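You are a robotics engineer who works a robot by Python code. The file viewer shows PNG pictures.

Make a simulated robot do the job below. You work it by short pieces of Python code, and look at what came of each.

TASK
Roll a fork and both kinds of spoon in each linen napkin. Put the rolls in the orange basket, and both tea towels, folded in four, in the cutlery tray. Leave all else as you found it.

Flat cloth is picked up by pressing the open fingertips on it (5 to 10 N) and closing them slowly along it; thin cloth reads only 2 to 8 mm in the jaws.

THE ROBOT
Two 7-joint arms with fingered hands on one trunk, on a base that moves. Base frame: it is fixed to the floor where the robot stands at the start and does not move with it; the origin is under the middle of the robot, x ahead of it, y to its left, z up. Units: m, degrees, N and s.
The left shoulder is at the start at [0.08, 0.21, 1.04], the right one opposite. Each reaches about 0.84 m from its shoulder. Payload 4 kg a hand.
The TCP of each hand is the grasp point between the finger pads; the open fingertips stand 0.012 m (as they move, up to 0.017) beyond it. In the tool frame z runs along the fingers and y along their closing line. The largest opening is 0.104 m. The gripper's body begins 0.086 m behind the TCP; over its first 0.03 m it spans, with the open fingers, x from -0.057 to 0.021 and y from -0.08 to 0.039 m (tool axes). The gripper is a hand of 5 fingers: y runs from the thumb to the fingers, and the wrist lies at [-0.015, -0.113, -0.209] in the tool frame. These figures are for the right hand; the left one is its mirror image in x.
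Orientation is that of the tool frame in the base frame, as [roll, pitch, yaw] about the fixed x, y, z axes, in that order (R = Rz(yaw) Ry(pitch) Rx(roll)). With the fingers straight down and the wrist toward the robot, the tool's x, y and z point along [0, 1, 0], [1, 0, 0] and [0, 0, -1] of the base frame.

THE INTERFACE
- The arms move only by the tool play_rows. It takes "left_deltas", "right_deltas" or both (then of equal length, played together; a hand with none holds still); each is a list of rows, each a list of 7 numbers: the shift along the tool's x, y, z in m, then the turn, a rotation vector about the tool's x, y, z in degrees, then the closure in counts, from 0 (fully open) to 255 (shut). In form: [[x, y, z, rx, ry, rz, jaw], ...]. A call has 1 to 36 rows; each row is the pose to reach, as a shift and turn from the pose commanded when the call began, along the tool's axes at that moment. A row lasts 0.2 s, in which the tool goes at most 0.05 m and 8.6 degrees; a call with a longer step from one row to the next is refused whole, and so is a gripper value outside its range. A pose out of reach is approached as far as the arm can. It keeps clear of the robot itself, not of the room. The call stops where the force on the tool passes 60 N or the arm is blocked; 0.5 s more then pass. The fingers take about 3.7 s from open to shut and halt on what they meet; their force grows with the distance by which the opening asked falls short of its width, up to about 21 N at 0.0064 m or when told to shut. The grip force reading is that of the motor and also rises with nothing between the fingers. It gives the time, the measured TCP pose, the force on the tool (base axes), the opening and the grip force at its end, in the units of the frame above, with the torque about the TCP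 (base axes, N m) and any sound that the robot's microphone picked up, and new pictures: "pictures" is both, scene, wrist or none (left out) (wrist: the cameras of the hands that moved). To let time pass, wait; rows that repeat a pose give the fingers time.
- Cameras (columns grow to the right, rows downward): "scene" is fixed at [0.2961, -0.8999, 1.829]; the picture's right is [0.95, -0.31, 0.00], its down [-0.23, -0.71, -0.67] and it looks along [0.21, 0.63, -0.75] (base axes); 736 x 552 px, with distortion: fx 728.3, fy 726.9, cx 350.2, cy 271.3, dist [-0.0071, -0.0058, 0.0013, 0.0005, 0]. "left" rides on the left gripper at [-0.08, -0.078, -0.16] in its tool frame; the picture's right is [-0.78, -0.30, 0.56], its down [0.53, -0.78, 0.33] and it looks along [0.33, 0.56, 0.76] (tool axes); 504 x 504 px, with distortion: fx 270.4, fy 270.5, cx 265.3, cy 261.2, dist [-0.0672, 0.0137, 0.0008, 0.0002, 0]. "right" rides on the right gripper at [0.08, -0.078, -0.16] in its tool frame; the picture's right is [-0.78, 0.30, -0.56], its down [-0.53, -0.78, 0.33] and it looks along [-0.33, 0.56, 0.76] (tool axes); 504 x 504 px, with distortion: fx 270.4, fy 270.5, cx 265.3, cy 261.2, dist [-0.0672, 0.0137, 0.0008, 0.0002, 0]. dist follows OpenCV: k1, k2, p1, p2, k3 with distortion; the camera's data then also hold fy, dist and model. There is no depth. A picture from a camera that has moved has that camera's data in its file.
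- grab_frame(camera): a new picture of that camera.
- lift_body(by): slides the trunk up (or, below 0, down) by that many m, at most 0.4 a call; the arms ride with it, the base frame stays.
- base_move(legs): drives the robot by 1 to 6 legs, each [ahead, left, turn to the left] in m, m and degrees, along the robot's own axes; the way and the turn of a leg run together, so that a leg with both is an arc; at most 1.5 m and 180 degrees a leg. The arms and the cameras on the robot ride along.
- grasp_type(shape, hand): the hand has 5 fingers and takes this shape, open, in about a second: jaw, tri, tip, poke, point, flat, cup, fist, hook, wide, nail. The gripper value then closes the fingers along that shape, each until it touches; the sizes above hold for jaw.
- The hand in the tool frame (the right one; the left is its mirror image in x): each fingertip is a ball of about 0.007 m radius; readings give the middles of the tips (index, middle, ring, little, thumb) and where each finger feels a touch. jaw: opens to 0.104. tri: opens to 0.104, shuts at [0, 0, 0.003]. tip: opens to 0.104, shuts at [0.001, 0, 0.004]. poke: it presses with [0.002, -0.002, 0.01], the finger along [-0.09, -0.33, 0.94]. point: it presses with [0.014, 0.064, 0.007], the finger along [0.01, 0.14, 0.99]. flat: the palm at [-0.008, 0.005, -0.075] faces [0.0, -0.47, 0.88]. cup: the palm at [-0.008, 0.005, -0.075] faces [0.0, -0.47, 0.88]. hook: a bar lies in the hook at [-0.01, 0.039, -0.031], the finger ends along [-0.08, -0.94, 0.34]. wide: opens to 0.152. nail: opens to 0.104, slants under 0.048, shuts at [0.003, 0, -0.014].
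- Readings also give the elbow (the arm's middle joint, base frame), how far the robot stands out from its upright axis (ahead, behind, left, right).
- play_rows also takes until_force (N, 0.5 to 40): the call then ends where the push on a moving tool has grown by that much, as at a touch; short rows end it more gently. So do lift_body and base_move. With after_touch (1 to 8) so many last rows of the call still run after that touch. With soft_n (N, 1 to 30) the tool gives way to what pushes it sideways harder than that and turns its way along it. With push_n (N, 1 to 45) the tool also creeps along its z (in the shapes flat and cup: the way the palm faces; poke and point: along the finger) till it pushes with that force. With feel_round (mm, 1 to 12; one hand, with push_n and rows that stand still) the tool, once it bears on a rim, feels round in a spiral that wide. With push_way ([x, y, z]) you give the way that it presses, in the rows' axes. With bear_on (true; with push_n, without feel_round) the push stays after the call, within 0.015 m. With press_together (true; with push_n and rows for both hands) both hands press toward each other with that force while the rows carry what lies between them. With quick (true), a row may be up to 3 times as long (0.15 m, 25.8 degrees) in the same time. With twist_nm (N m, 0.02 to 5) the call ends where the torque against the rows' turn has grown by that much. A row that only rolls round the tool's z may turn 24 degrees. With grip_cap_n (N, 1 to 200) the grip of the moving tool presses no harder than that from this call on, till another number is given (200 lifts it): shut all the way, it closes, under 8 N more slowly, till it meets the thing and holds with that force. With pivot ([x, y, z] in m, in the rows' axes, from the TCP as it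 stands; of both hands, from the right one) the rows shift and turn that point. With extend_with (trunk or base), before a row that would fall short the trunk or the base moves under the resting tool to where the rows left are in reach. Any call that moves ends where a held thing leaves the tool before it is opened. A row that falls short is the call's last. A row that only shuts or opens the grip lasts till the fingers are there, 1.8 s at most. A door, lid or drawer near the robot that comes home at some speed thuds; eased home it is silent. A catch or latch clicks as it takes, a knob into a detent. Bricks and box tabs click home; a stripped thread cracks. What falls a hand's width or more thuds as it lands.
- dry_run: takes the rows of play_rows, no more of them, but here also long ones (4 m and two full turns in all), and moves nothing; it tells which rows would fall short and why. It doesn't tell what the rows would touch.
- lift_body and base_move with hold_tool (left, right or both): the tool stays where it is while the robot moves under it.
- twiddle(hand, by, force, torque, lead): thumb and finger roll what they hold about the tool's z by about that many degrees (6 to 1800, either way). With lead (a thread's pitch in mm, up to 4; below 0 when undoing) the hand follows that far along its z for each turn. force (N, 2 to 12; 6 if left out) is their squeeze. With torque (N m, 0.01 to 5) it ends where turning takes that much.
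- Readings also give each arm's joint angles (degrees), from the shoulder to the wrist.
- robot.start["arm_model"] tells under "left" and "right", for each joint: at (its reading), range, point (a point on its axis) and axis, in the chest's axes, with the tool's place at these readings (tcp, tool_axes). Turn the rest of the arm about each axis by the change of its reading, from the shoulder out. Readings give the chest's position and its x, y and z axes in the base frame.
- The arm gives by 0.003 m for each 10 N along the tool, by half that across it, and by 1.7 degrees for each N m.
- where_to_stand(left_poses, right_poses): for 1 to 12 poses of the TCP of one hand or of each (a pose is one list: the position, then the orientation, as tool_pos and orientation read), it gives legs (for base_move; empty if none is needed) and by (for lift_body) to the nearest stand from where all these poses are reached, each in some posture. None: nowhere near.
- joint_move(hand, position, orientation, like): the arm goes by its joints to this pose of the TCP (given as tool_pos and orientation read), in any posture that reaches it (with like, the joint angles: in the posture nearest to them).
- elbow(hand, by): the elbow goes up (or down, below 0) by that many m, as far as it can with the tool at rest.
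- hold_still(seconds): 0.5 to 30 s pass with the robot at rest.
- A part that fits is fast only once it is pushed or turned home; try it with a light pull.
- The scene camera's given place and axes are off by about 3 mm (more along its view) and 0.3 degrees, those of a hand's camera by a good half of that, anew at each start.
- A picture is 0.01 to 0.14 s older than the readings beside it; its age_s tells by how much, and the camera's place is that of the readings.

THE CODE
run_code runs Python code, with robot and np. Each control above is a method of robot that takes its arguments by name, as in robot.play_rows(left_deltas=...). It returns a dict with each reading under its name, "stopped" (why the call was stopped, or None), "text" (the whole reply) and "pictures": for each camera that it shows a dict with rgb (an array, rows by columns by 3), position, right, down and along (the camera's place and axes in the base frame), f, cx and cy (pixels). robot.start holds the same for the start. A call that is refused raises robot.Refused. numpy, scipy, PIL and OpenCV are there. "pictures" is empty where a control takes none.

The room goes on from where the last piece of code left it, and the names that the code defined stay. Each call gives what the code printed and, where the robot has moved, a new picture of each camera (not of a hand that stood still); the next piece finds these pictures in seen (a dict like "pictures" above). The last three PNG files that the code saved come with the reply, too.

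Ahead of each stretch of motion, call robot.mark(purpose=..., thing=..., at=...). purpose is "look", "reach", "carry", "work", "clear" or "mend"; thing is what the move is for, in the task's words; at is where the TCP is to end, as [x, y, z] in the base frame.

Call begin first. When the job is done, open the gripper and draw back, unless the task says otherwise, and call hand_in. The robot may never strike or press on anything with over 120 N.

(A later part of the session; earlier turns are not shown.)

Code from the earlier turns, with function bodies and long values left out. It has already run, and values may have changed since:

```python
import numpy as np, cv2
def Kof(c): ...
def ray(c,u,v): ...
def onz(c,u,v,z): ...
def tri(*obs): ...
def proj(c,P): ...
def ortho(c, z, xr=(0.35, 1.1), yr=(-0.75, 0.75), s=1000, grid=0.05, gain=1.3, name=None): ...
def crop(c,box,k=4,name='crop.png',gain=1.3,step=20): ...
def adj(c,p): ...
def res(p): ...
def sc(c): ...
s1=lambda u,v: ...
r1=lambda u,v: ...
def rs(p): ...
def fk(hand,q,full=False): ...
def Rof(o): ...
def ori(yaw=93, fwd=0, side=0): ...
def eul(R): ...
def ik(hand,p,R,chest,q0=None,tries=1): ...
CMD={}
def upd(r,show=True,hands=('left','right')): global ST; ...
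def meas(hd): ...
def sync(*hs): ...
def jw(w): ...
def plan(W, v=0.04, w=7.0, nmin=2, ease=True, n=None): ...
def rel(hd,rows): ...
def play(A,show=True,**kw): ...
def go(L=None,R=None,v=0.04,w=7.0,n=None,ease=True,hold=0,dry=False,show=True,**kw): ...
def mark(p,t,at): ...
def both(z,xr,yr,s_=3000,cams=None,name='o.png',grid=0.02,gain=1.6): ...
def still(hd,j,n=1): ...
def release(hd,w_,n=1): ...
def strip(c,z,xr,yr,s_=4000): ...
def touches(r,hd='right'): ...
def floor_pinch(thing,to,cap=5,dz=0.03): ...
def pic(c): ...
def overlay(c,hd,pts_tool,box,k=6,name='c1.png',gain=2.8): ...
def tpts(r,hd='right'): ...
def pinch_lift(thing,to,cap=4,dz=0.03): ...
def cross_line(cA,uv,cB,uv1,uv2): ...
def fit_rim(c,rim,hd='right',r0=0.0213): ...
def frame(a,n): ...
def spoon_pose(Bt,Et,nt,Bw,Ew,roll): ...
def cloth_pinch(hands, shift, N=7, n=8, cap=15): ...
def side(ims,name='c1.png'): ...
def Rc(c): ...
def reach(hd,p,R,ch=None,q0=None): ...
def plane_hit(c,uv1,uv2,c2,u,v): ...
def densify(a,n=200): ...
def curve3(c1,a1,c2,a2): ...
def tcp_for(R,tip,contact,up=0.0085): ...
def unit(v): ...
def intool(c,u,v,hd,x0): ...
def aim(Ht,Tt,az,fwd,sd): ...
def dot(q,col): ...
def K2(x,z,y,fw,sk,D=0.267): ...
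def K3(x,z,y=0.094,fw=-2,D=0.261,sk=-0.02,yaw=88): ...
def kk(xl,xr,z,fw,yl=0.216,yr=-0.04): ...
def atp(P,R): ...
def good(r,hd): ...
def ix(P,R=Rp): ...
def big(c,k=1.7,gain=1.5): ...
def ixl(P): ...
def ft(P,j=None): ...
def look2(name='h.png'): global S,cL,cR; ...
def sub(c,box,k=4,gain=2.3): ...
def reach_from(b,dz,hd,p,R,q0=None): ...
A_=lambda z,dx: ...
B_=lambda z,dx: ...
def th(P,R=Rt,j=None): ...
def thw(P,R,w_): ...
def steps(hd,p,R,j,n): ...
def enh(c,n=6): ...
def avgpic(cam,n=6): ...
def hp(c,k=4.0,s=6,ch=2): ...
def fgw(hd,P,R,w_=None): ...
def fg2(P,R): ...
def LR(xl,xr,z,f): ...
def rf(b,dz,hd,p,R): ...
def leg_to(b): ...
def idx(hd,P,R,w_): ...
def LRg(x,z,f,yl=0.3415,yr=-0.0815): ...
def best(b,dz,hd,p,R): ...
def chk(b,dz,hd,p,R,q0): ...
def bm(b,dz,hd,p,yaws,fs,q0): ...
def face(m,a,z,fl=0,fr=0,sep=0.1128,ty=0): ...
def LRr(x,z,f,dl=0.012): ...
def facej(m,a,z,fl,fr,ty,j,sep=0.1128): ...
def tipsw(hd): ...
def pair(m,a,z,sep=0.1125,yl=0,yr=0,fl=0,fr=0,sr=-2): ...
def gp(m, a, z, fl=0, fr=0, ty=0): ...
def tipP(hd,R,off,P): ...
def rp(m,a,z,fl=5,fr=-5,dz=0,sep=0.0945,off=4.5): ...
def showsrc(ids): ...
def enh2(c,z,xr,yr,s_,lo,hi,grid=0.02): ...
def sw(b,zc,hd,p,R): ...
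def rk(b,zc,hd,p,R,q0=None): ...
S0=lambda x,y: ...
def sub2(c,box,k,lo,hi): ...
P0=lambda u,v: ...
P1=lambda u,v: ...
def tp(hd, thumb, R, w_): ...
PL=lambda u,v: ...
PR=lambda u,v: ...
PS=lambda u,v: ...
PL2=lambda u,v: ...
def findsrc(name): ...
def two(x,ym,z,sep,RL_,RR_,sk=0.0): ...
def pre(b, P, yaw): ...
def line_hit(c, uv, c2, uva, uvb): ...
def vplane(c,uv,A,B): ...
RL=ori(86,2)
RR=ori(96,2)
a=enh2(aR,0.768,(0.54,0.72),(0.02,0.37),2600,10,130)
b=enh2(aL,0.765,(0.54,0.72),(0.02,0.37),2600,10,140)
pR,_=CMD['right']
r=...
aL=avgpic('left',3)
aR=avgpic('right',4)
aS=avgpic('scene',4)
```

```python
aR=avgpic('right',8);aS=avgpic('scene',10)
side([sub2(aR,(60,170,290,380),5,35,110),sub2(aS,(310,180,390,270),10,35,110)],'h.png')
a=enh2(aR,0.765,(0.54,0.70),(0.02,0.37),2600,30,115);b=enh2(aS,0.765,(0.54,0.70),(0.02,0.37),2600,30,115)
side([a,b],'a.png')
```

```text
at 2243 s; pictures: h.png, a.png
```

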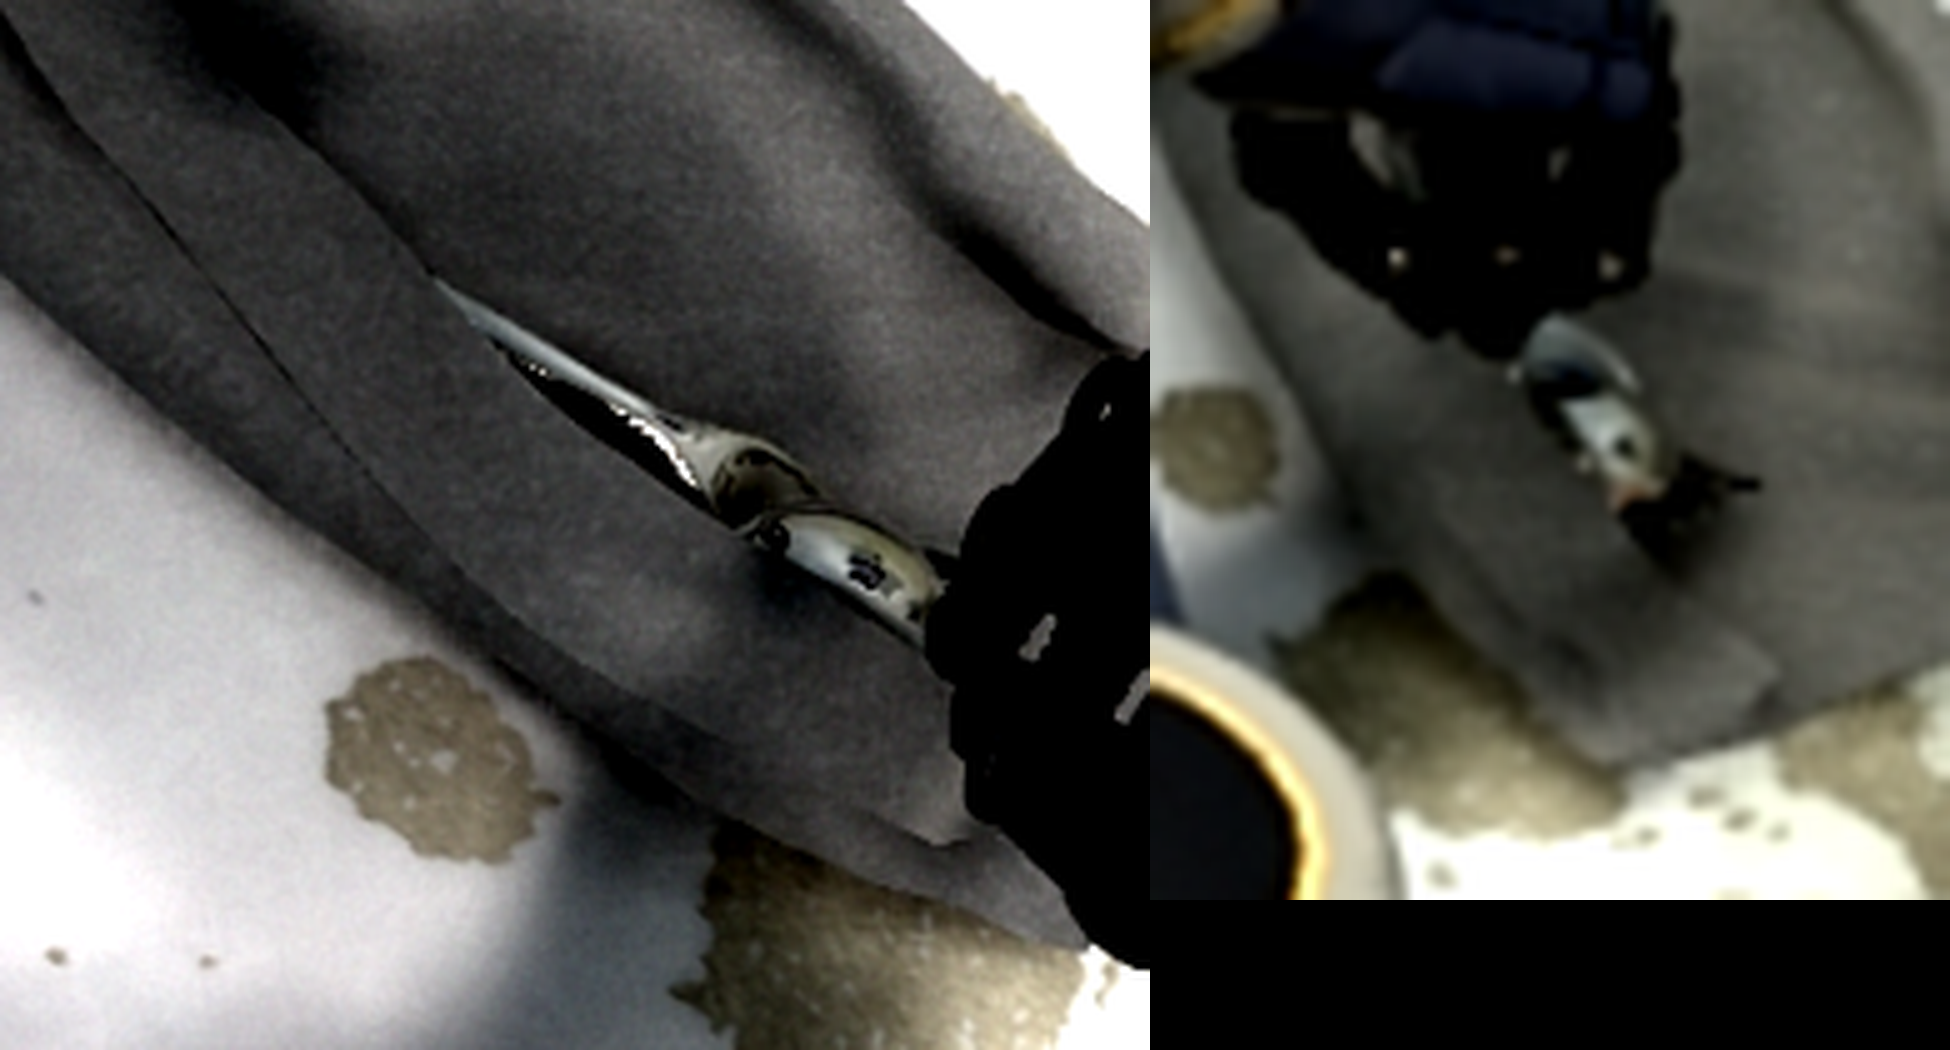

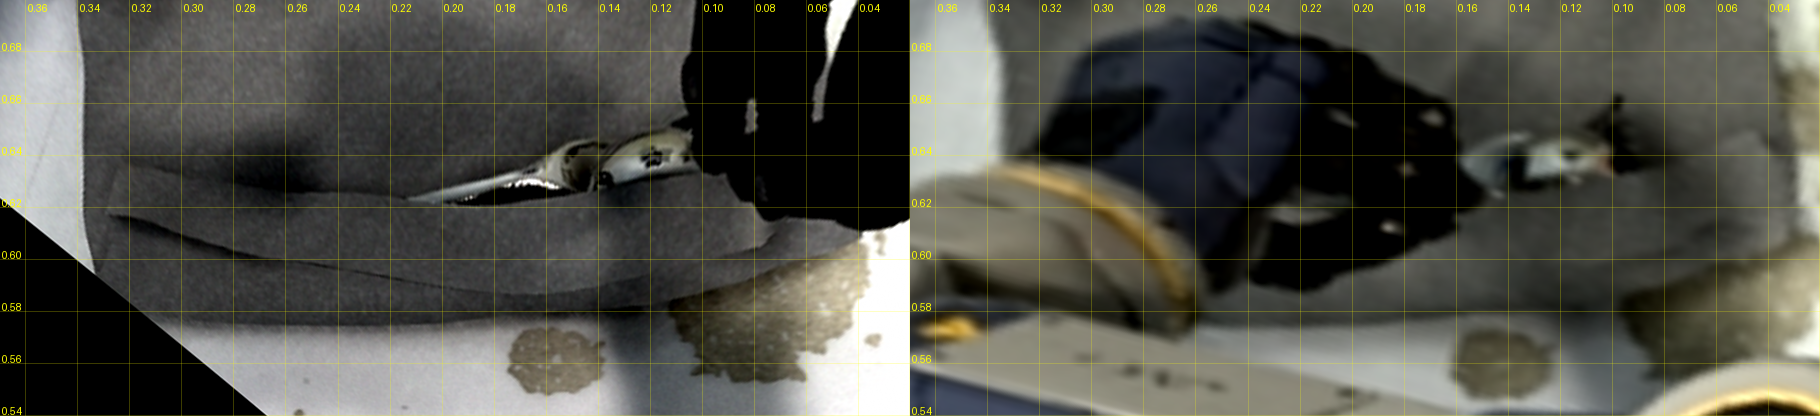

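```python
aR0=aR
RS=ori(100,-6)
mark('mend','linen napkin',[0.562,0.168,0.785])
r=go(R=[((0.568,0.150,0.812),RS,jw(0.004)),((0.556,0.165,0.786),RS,jw(0.004))],v=0.015)
aR=avgpic('right',8)
side([sub2(aR0,(30,110,290,380),3,30,110),sub2(aR,(30,110,290,380),3,25,110)],'h.png')
a=enh2(aR0,0.765,(0.55,0.67),(0.10,0.36),3400,30,115);b=enh2(aR,0.765,(0.55,0.67),(0.10,0.36),3400,25,110)
side([a,b],'a.png')
print(aR0['position'],aR['position'])
```

```text
t 2245.7 stopped: None
  right [0.556, 0.1664, 0.7867] [-174.0, 0.1, 99.7] F [-1.8, 0.3, -1.9] w 0.004 gf 0.0 q [1.7, 68.1, -90.8, 82.6, 38.1, -77.9, 76.3] el [0.441, -0.164, 1.019]
  > right joints allow a turn about the tool's z of: [90.0, -140.0]
  > stops so far: 1, the hardest at 63 N
[0.5053 0.1676 0.9915] [0.4815 0.2355 0.9548]
at 2246 s; pictures: scene, right, h.png, a.png
```

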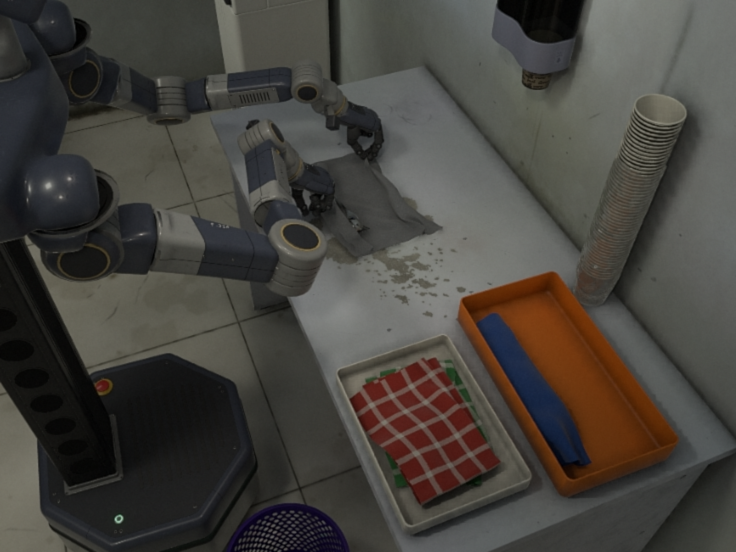

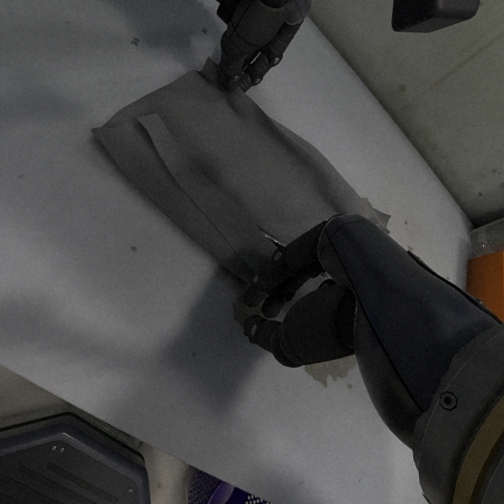

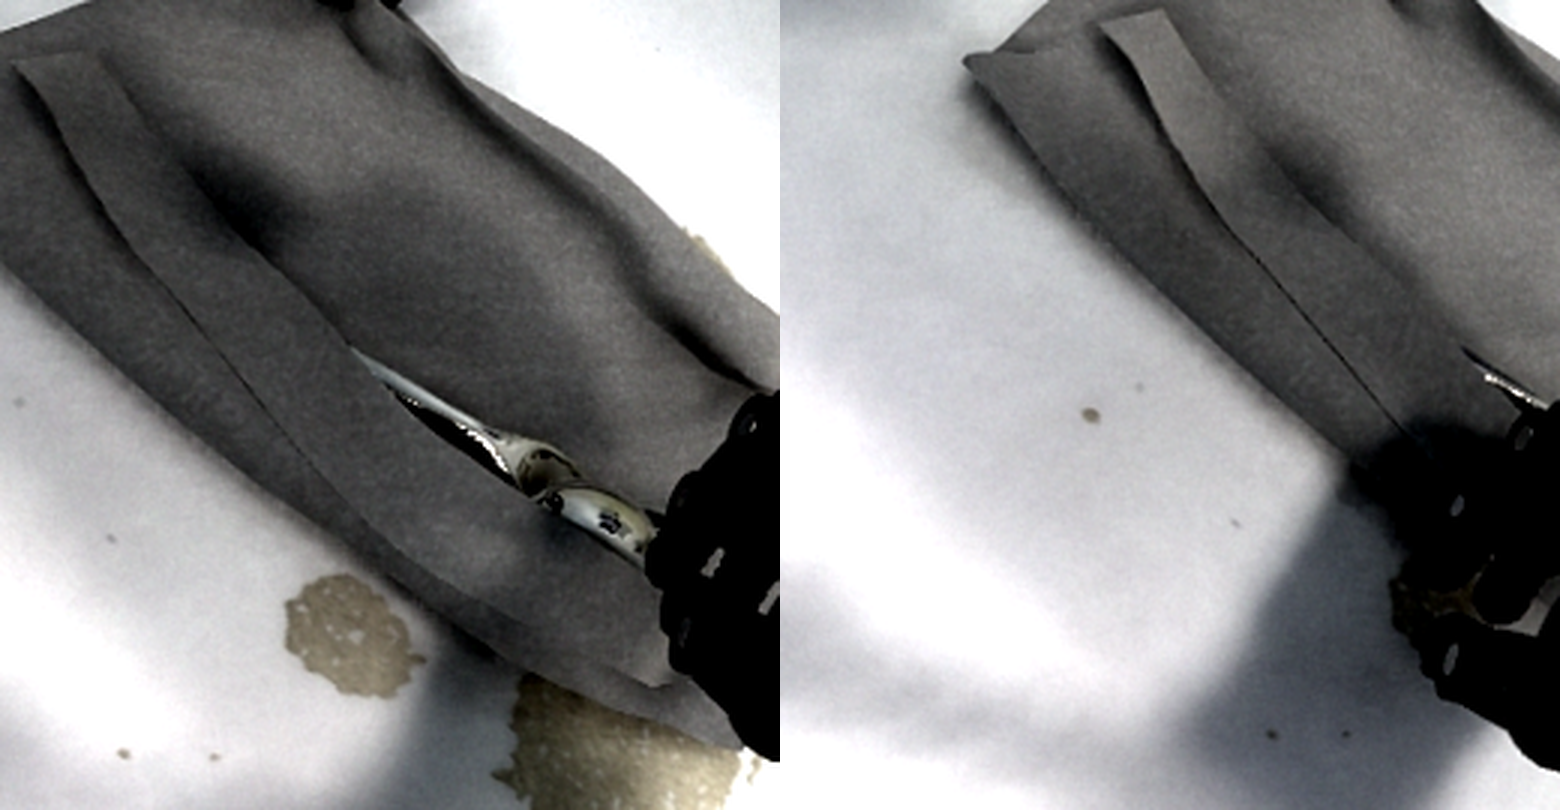

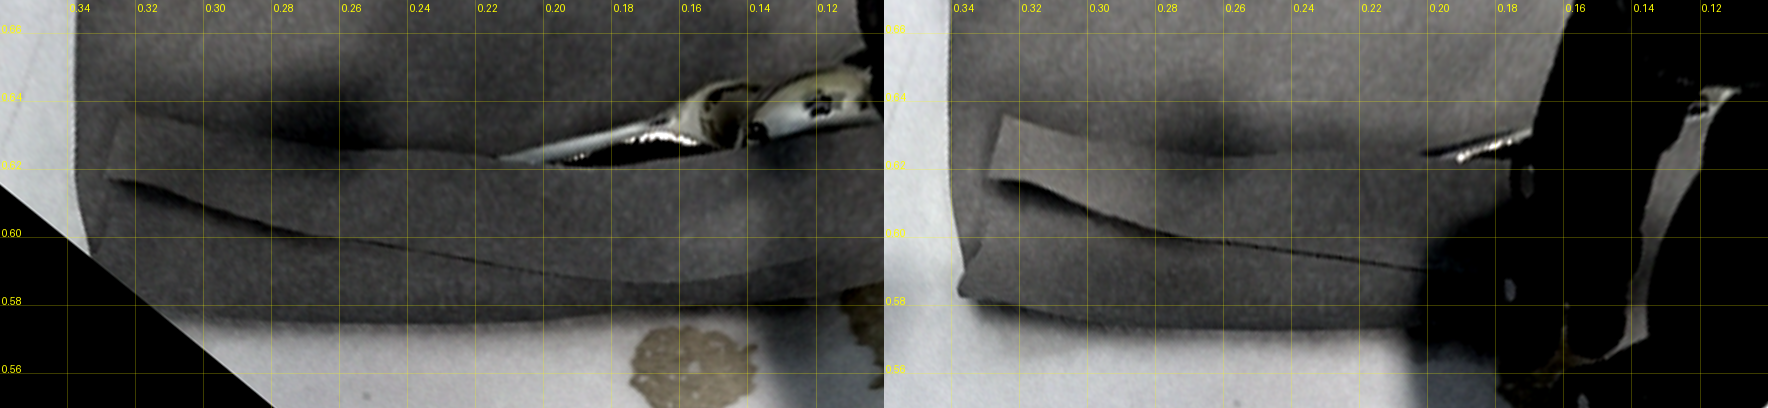

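```python
def bc(x,y,z,R=None,w_=0.004):
    R=RS if R is None else R
    return (np.array([x,y,z])-R.apply([-0.0025,0.007+w_/2,0.004]),R,jw(w_))
mark('mend','linen napkin',[0.60,0.17,0.781])
r=go(R=[bc(0.570,0.172,0.766),bc(0.578,0.172,0.7665),bc(0.585,0.172,0.7705),bc(0.602,0.172,0.7755),bc(0.610,0.172,0.7765)],v=0.005)
print(tipsw('right'))
aR=avgpic('right',6);aS=avgpic('scene',8)
side([sub2(aR,(30,110,310,380),4,10,110),sub2(aS,(310,180,390,270),9,30,120)],'h.png')
```

```text
t 2248.9 stopped: None
  right [0.6009, 0.1743, 0.7819] [-174.0, 0.1, 99.8] F [-2.4, -0.2, -0.1] w 0.004 gf 0.0 q [-1.3, 69.2, -88.8, 71.5, 40.6, -72.2, 69.8] el [0.444, -0.149, 1.025]
  > right joints allow a turn about the tool's z of: [70.0, -110.0]
  > stops so far: 1, the hardest at 63 N
[[0.6078, 0.1852, 0.777], [0.6099, 0.1671, 0.7767], [0.5907, 0.1727, 0.7796]]
at 2249 s; pictures: scene, right, h.png
```

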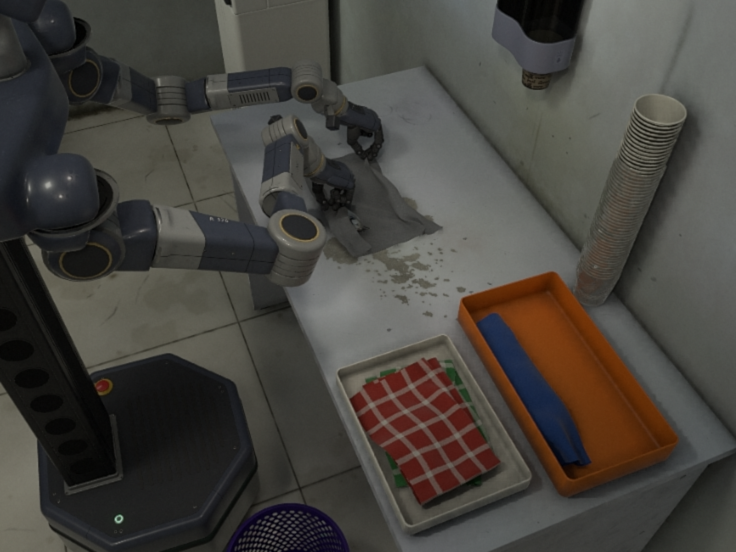

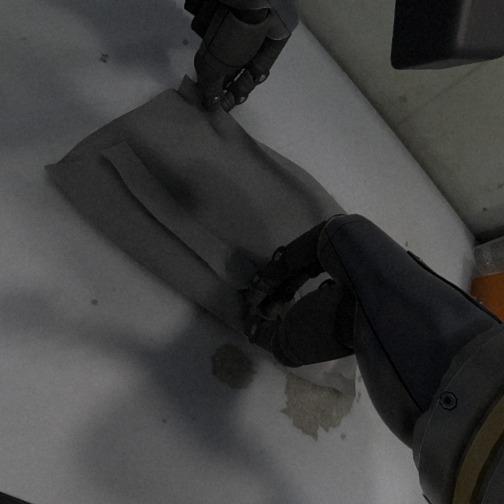

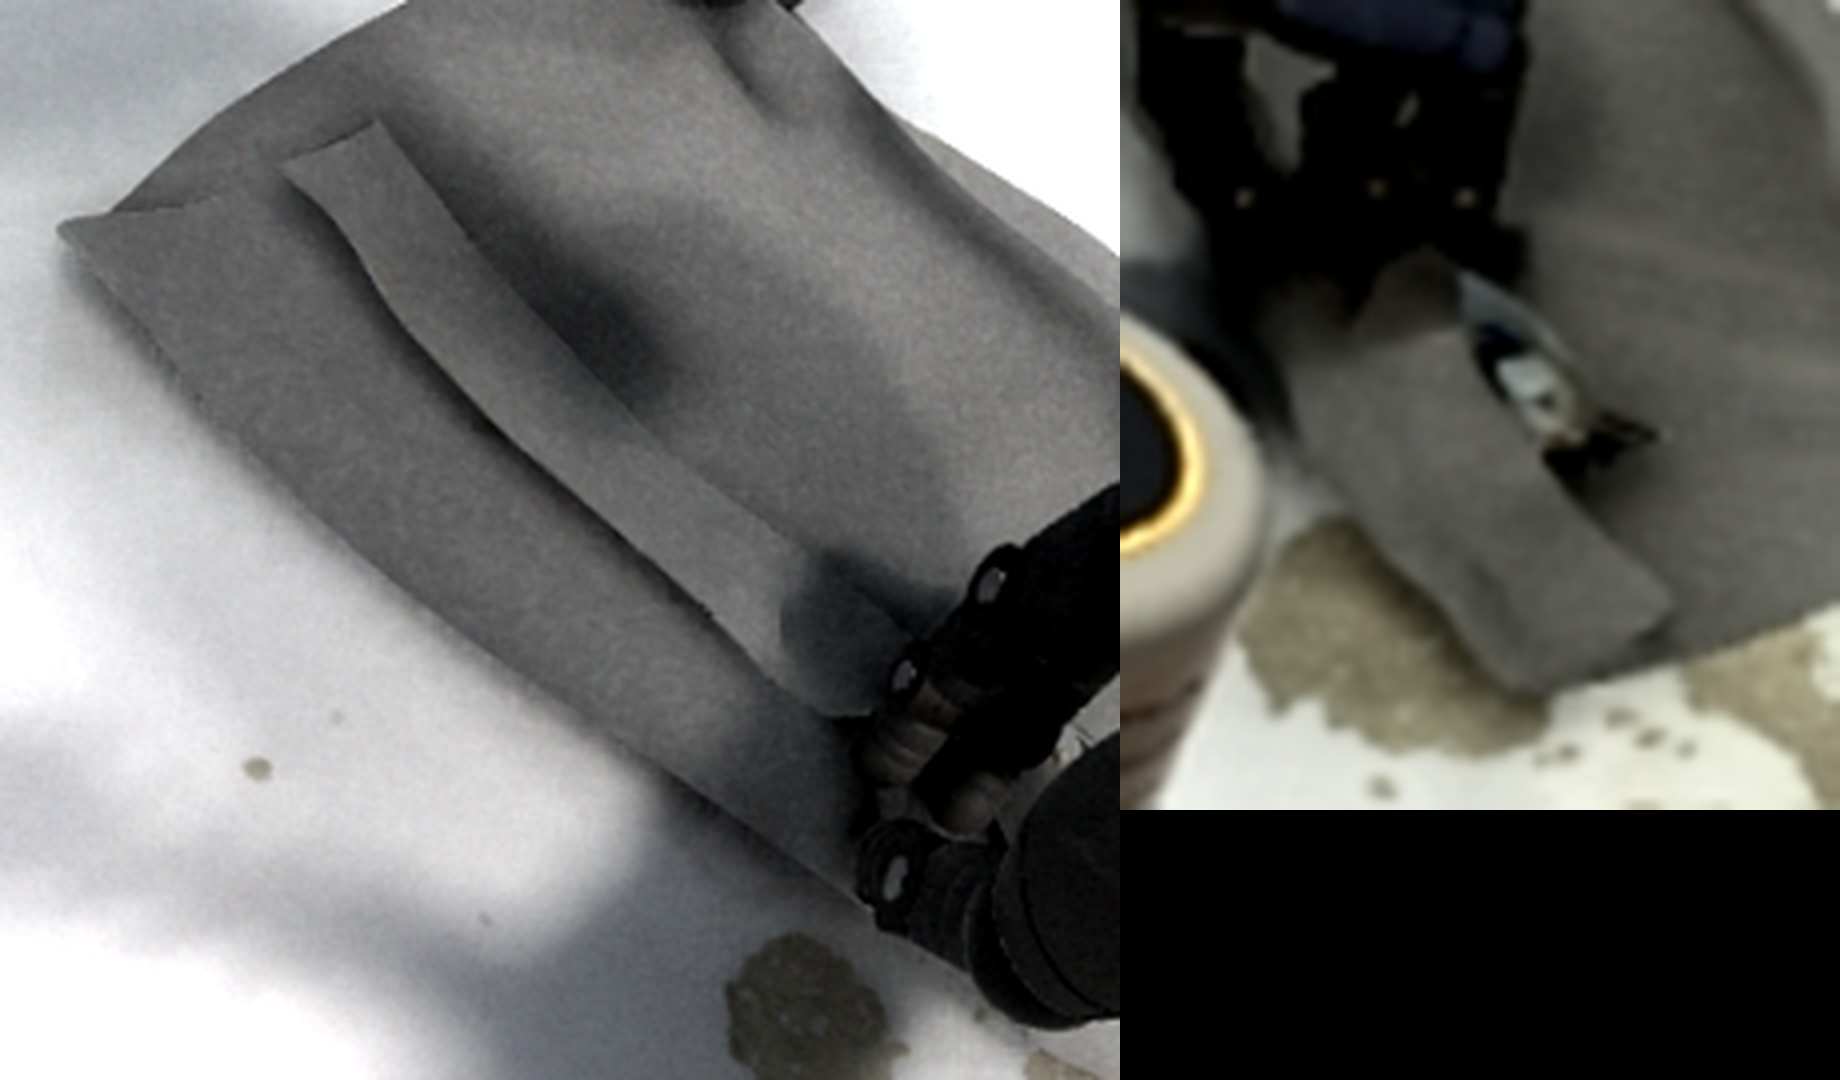

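```python
mark('mend','linen napkin',[0.643,0.17,0.779])
r=go(R=[bc(0.625,0.170,0.7775),bc(0.640,0.169,0.777),bc(0.652,0.168,0.7745)],v=0.005)
print(tipsw('right'))
aR=avgpic('right',6);aS=avgpic('scene',8)
side([sub2(aR,(0,110,310,400),3,10,110),sub2(aS,(310,180,400,270),9,30,120)],'h.png')
a=enh2(aR,0.765,(0.55,0.70),(0.02,0.36),2600,15,105);b=enh2(aS,0.765,(0.55,0.70),(0.02,0.36),2600,30,115)
side([a,b],'a.png')
```

```text
t 2251.4 stopped: None
  right [0.6436, 0.1698, 0.7798] [-174.0, 0.1, 99.7] F [-2.5, 0.4, -0.7] w 0.004 gf 0.0 q [-3.0, 70.5, -87.3, 61.8, 43.8, -67.1, 63.1] el [0.447, -0.141, 1.031]
  > right joints allow a turn about the tool's z of: [60.0, -90.0]
  > stops so far: 1, the hardest at 63 N
[[0.6505, 0.1807, 0.7749], [0.6525, 0.1626, 0.7746], [0.6334, 0.1683, 0.7775]]
at 2251 s; pictures: scene, right, h.png, a.png
```

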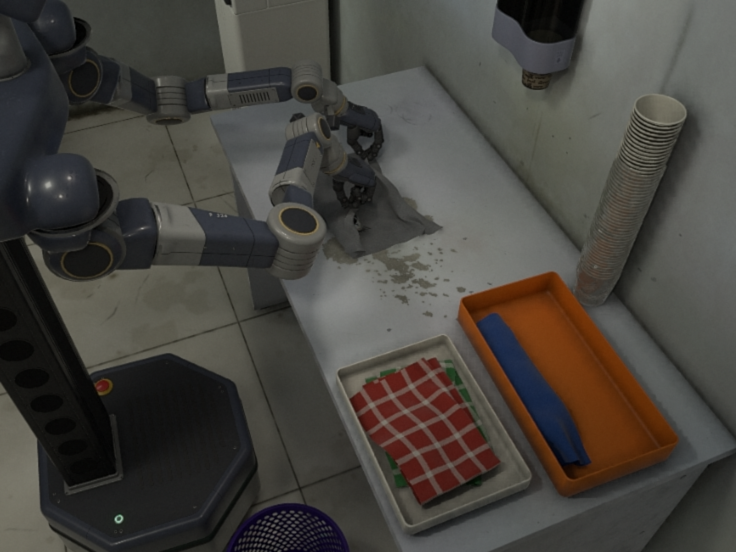

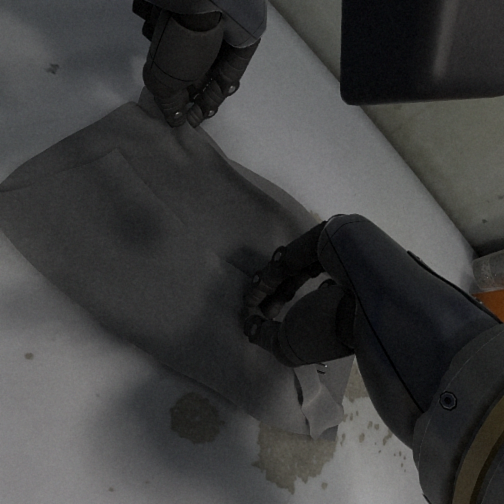

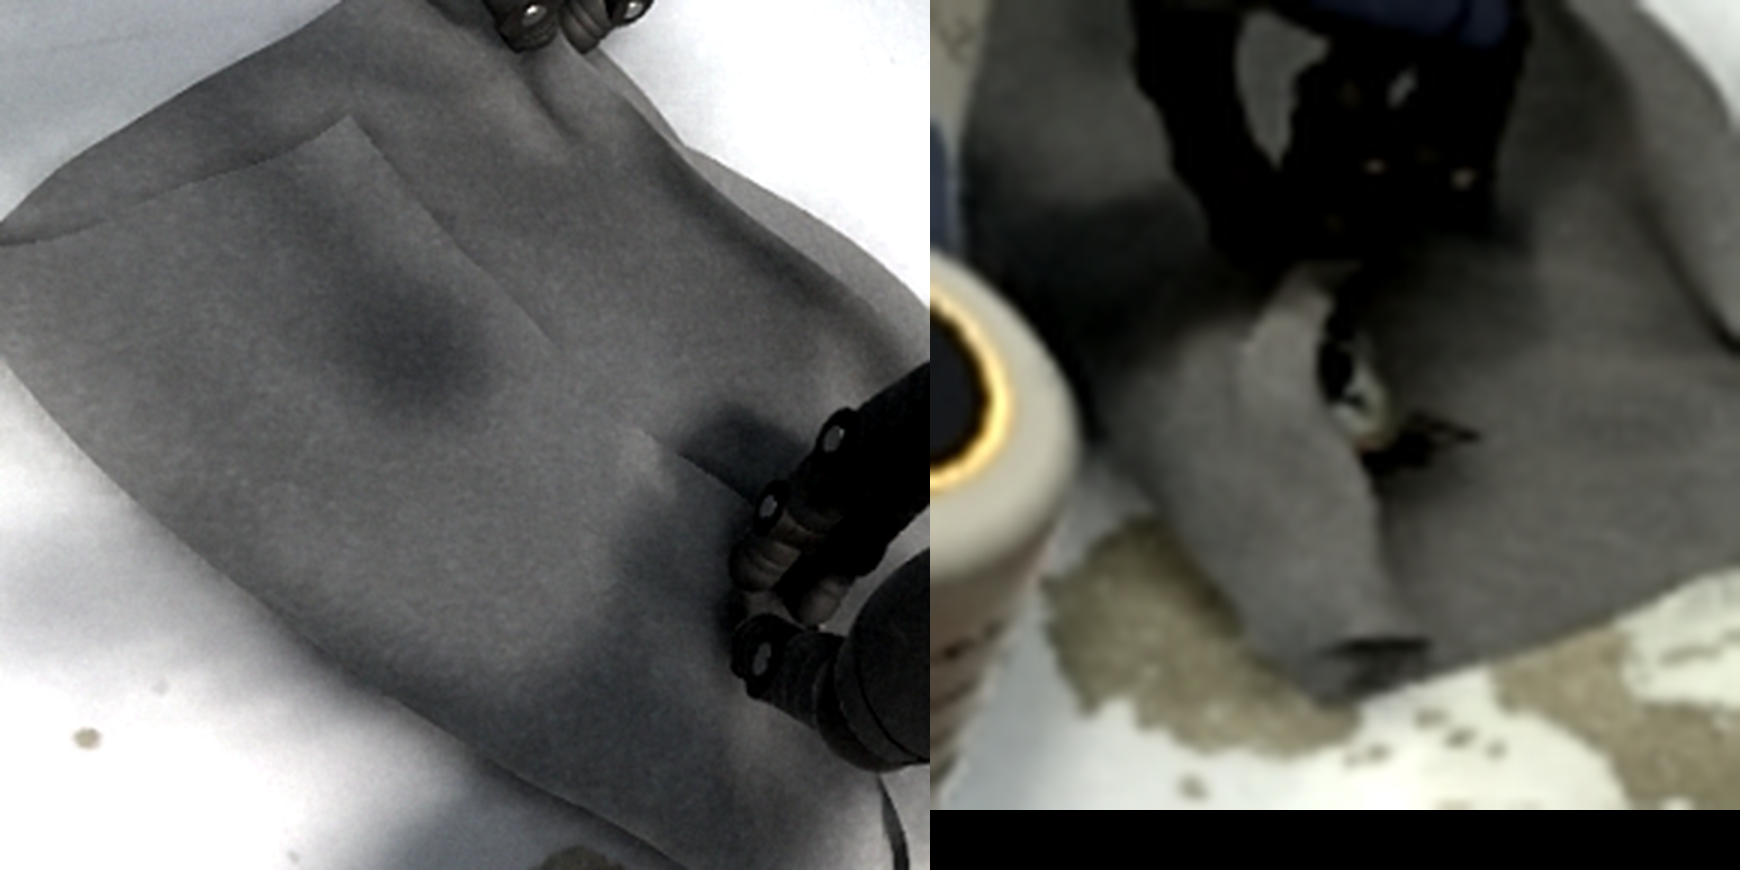

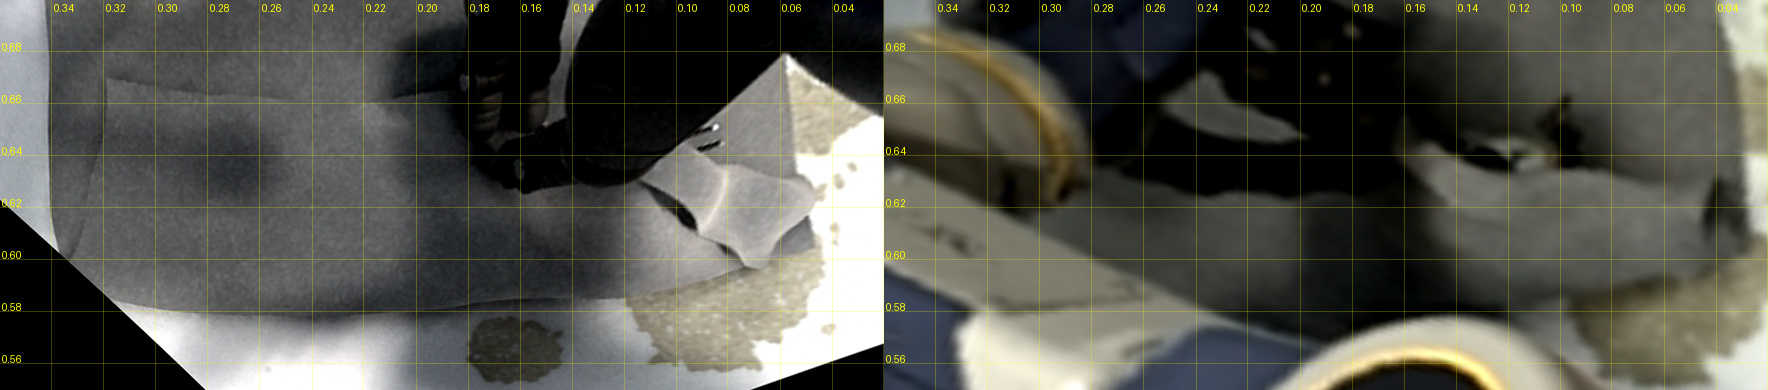

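```python
RS=ori(97,-6)
mark('mend','linen napkin',[0.567,0.07,0.778])
r=go(R=[bc(0.655,0.160,0.792),bc(0.62,0.105,0.803),bc(0.582,0.072,0.795),bc(0.574,0.069,0.776)],v=0.016)
print(tipsw('right'))
aR1=aR
aR=avgpic('right',6);aS=avgpic('scene',8)
side([sub2(aR,(100,140,330,370),4,15,120),sub2(aS,(320,195,400,275),10,30,120)],'h.png')
a=enh2(aR,0.765,(0.55,0.70),(0.02,0.36),2600,15,115);b=enh2(aS,0.765,(0.55,0.70),(0.02,0.36),2600,30,115)
side([a,b],'a.png')
```

```text
t 2254.7 stopped: None
  right [0.5649, 0.072, 0.7811] [-173.9, 0.1, 96.9] F [-2.3, 0.3, -1.9] w 0.004 gf 0.0 q [20.1, 66.7, -95.5, 93.6, 36.7, -76.0, 73.2] el [0.416, -0.249, 1.014]
  > right joints allow a turn about the tool's z of: [140.0, -170.0]
  > stops so far: 1, the hardest at 63 N
[[0.5723, 0.0826, 0.7761], [0.5735, 0.0644, 0.7759], [0.5546, 0.071, 0.7788]]
at 2255 s; pictures: scene, right, h.png, a.png
```

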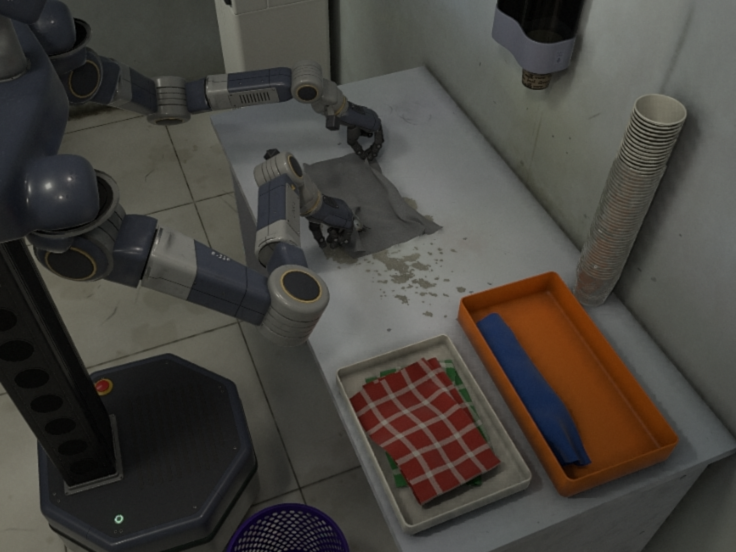

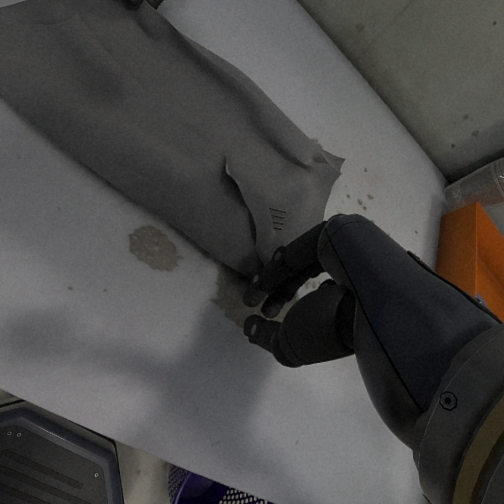

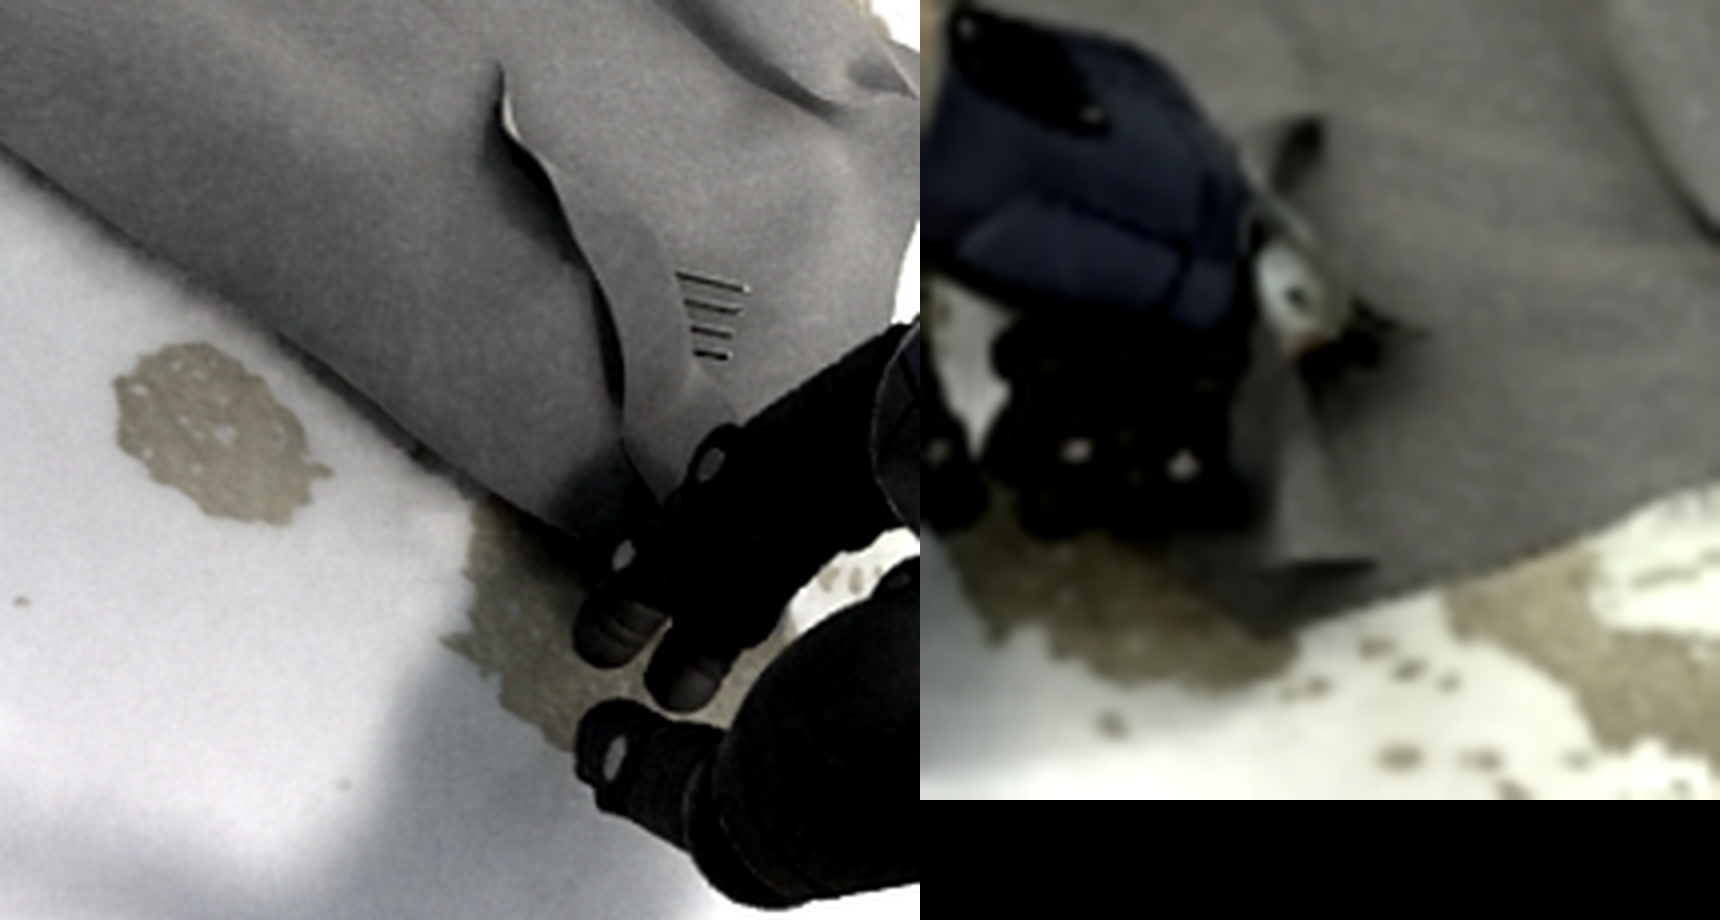

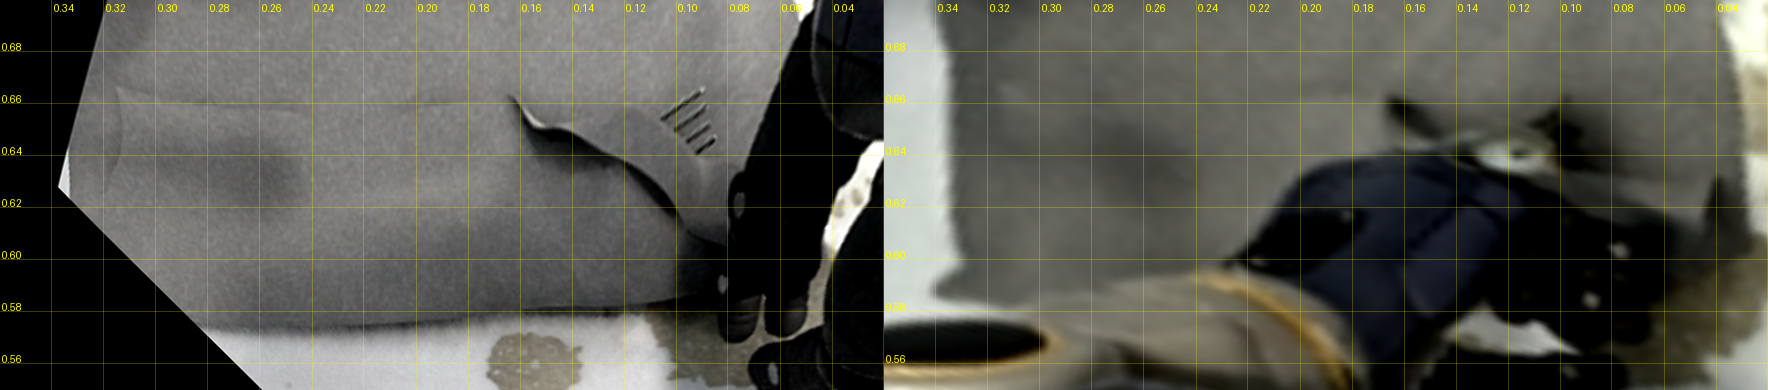

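```python
mark('mend','linen napkin',[0.66,0.07,0.772])
r=go(R=[bc(0.583,0.070,0.7665),bc(0.600,0.070,0.7675),bc(0.620,0.069,0.7685),bc(0.645,0.067,0.7675),bc(0.666,0.066,0.766)],v=0.006)
print(tipsw('right'))
aR=avgpic('right',6);aS=avgpic('scene',8)
side([sub2(aR,(80,170,330,400),4,15,120),sub2(aS,(320,195,400,275),10,30,120)],'h.png')
a=enh2(aR,0.765,(0.55,0.70),(0.02,0.36),2600,15,115);b=enh2(aS,0.765,(0.55,0.70),(0.02,0.36),2600,30,115)
side([a,b],'a.png')
```

```text
t 2259.4 stopped: None
  right [0.6571, 0.069, 0.7712] [-173.8, 0.1, 96.9] F [-2.5, 0.1, -2.2] w 0.0051 gf 0.0 q [14.2, 69.0, -91.0, 72.1, 43.4, -65.3, 60.1] el [0.43, -0.223, 1.024]
  > right joints allow a turn about the tool's z of: [90.0, -100.0]
  > stops so far: 1, the hardest at 63 N
[[0.6645, 0.0796, 0.7662], [0.6657, 0.0614, 0.766], [0.6468, 0.068, 0.7689]]
at 2259 s; pictures: scene, right, h.png, a.png
```

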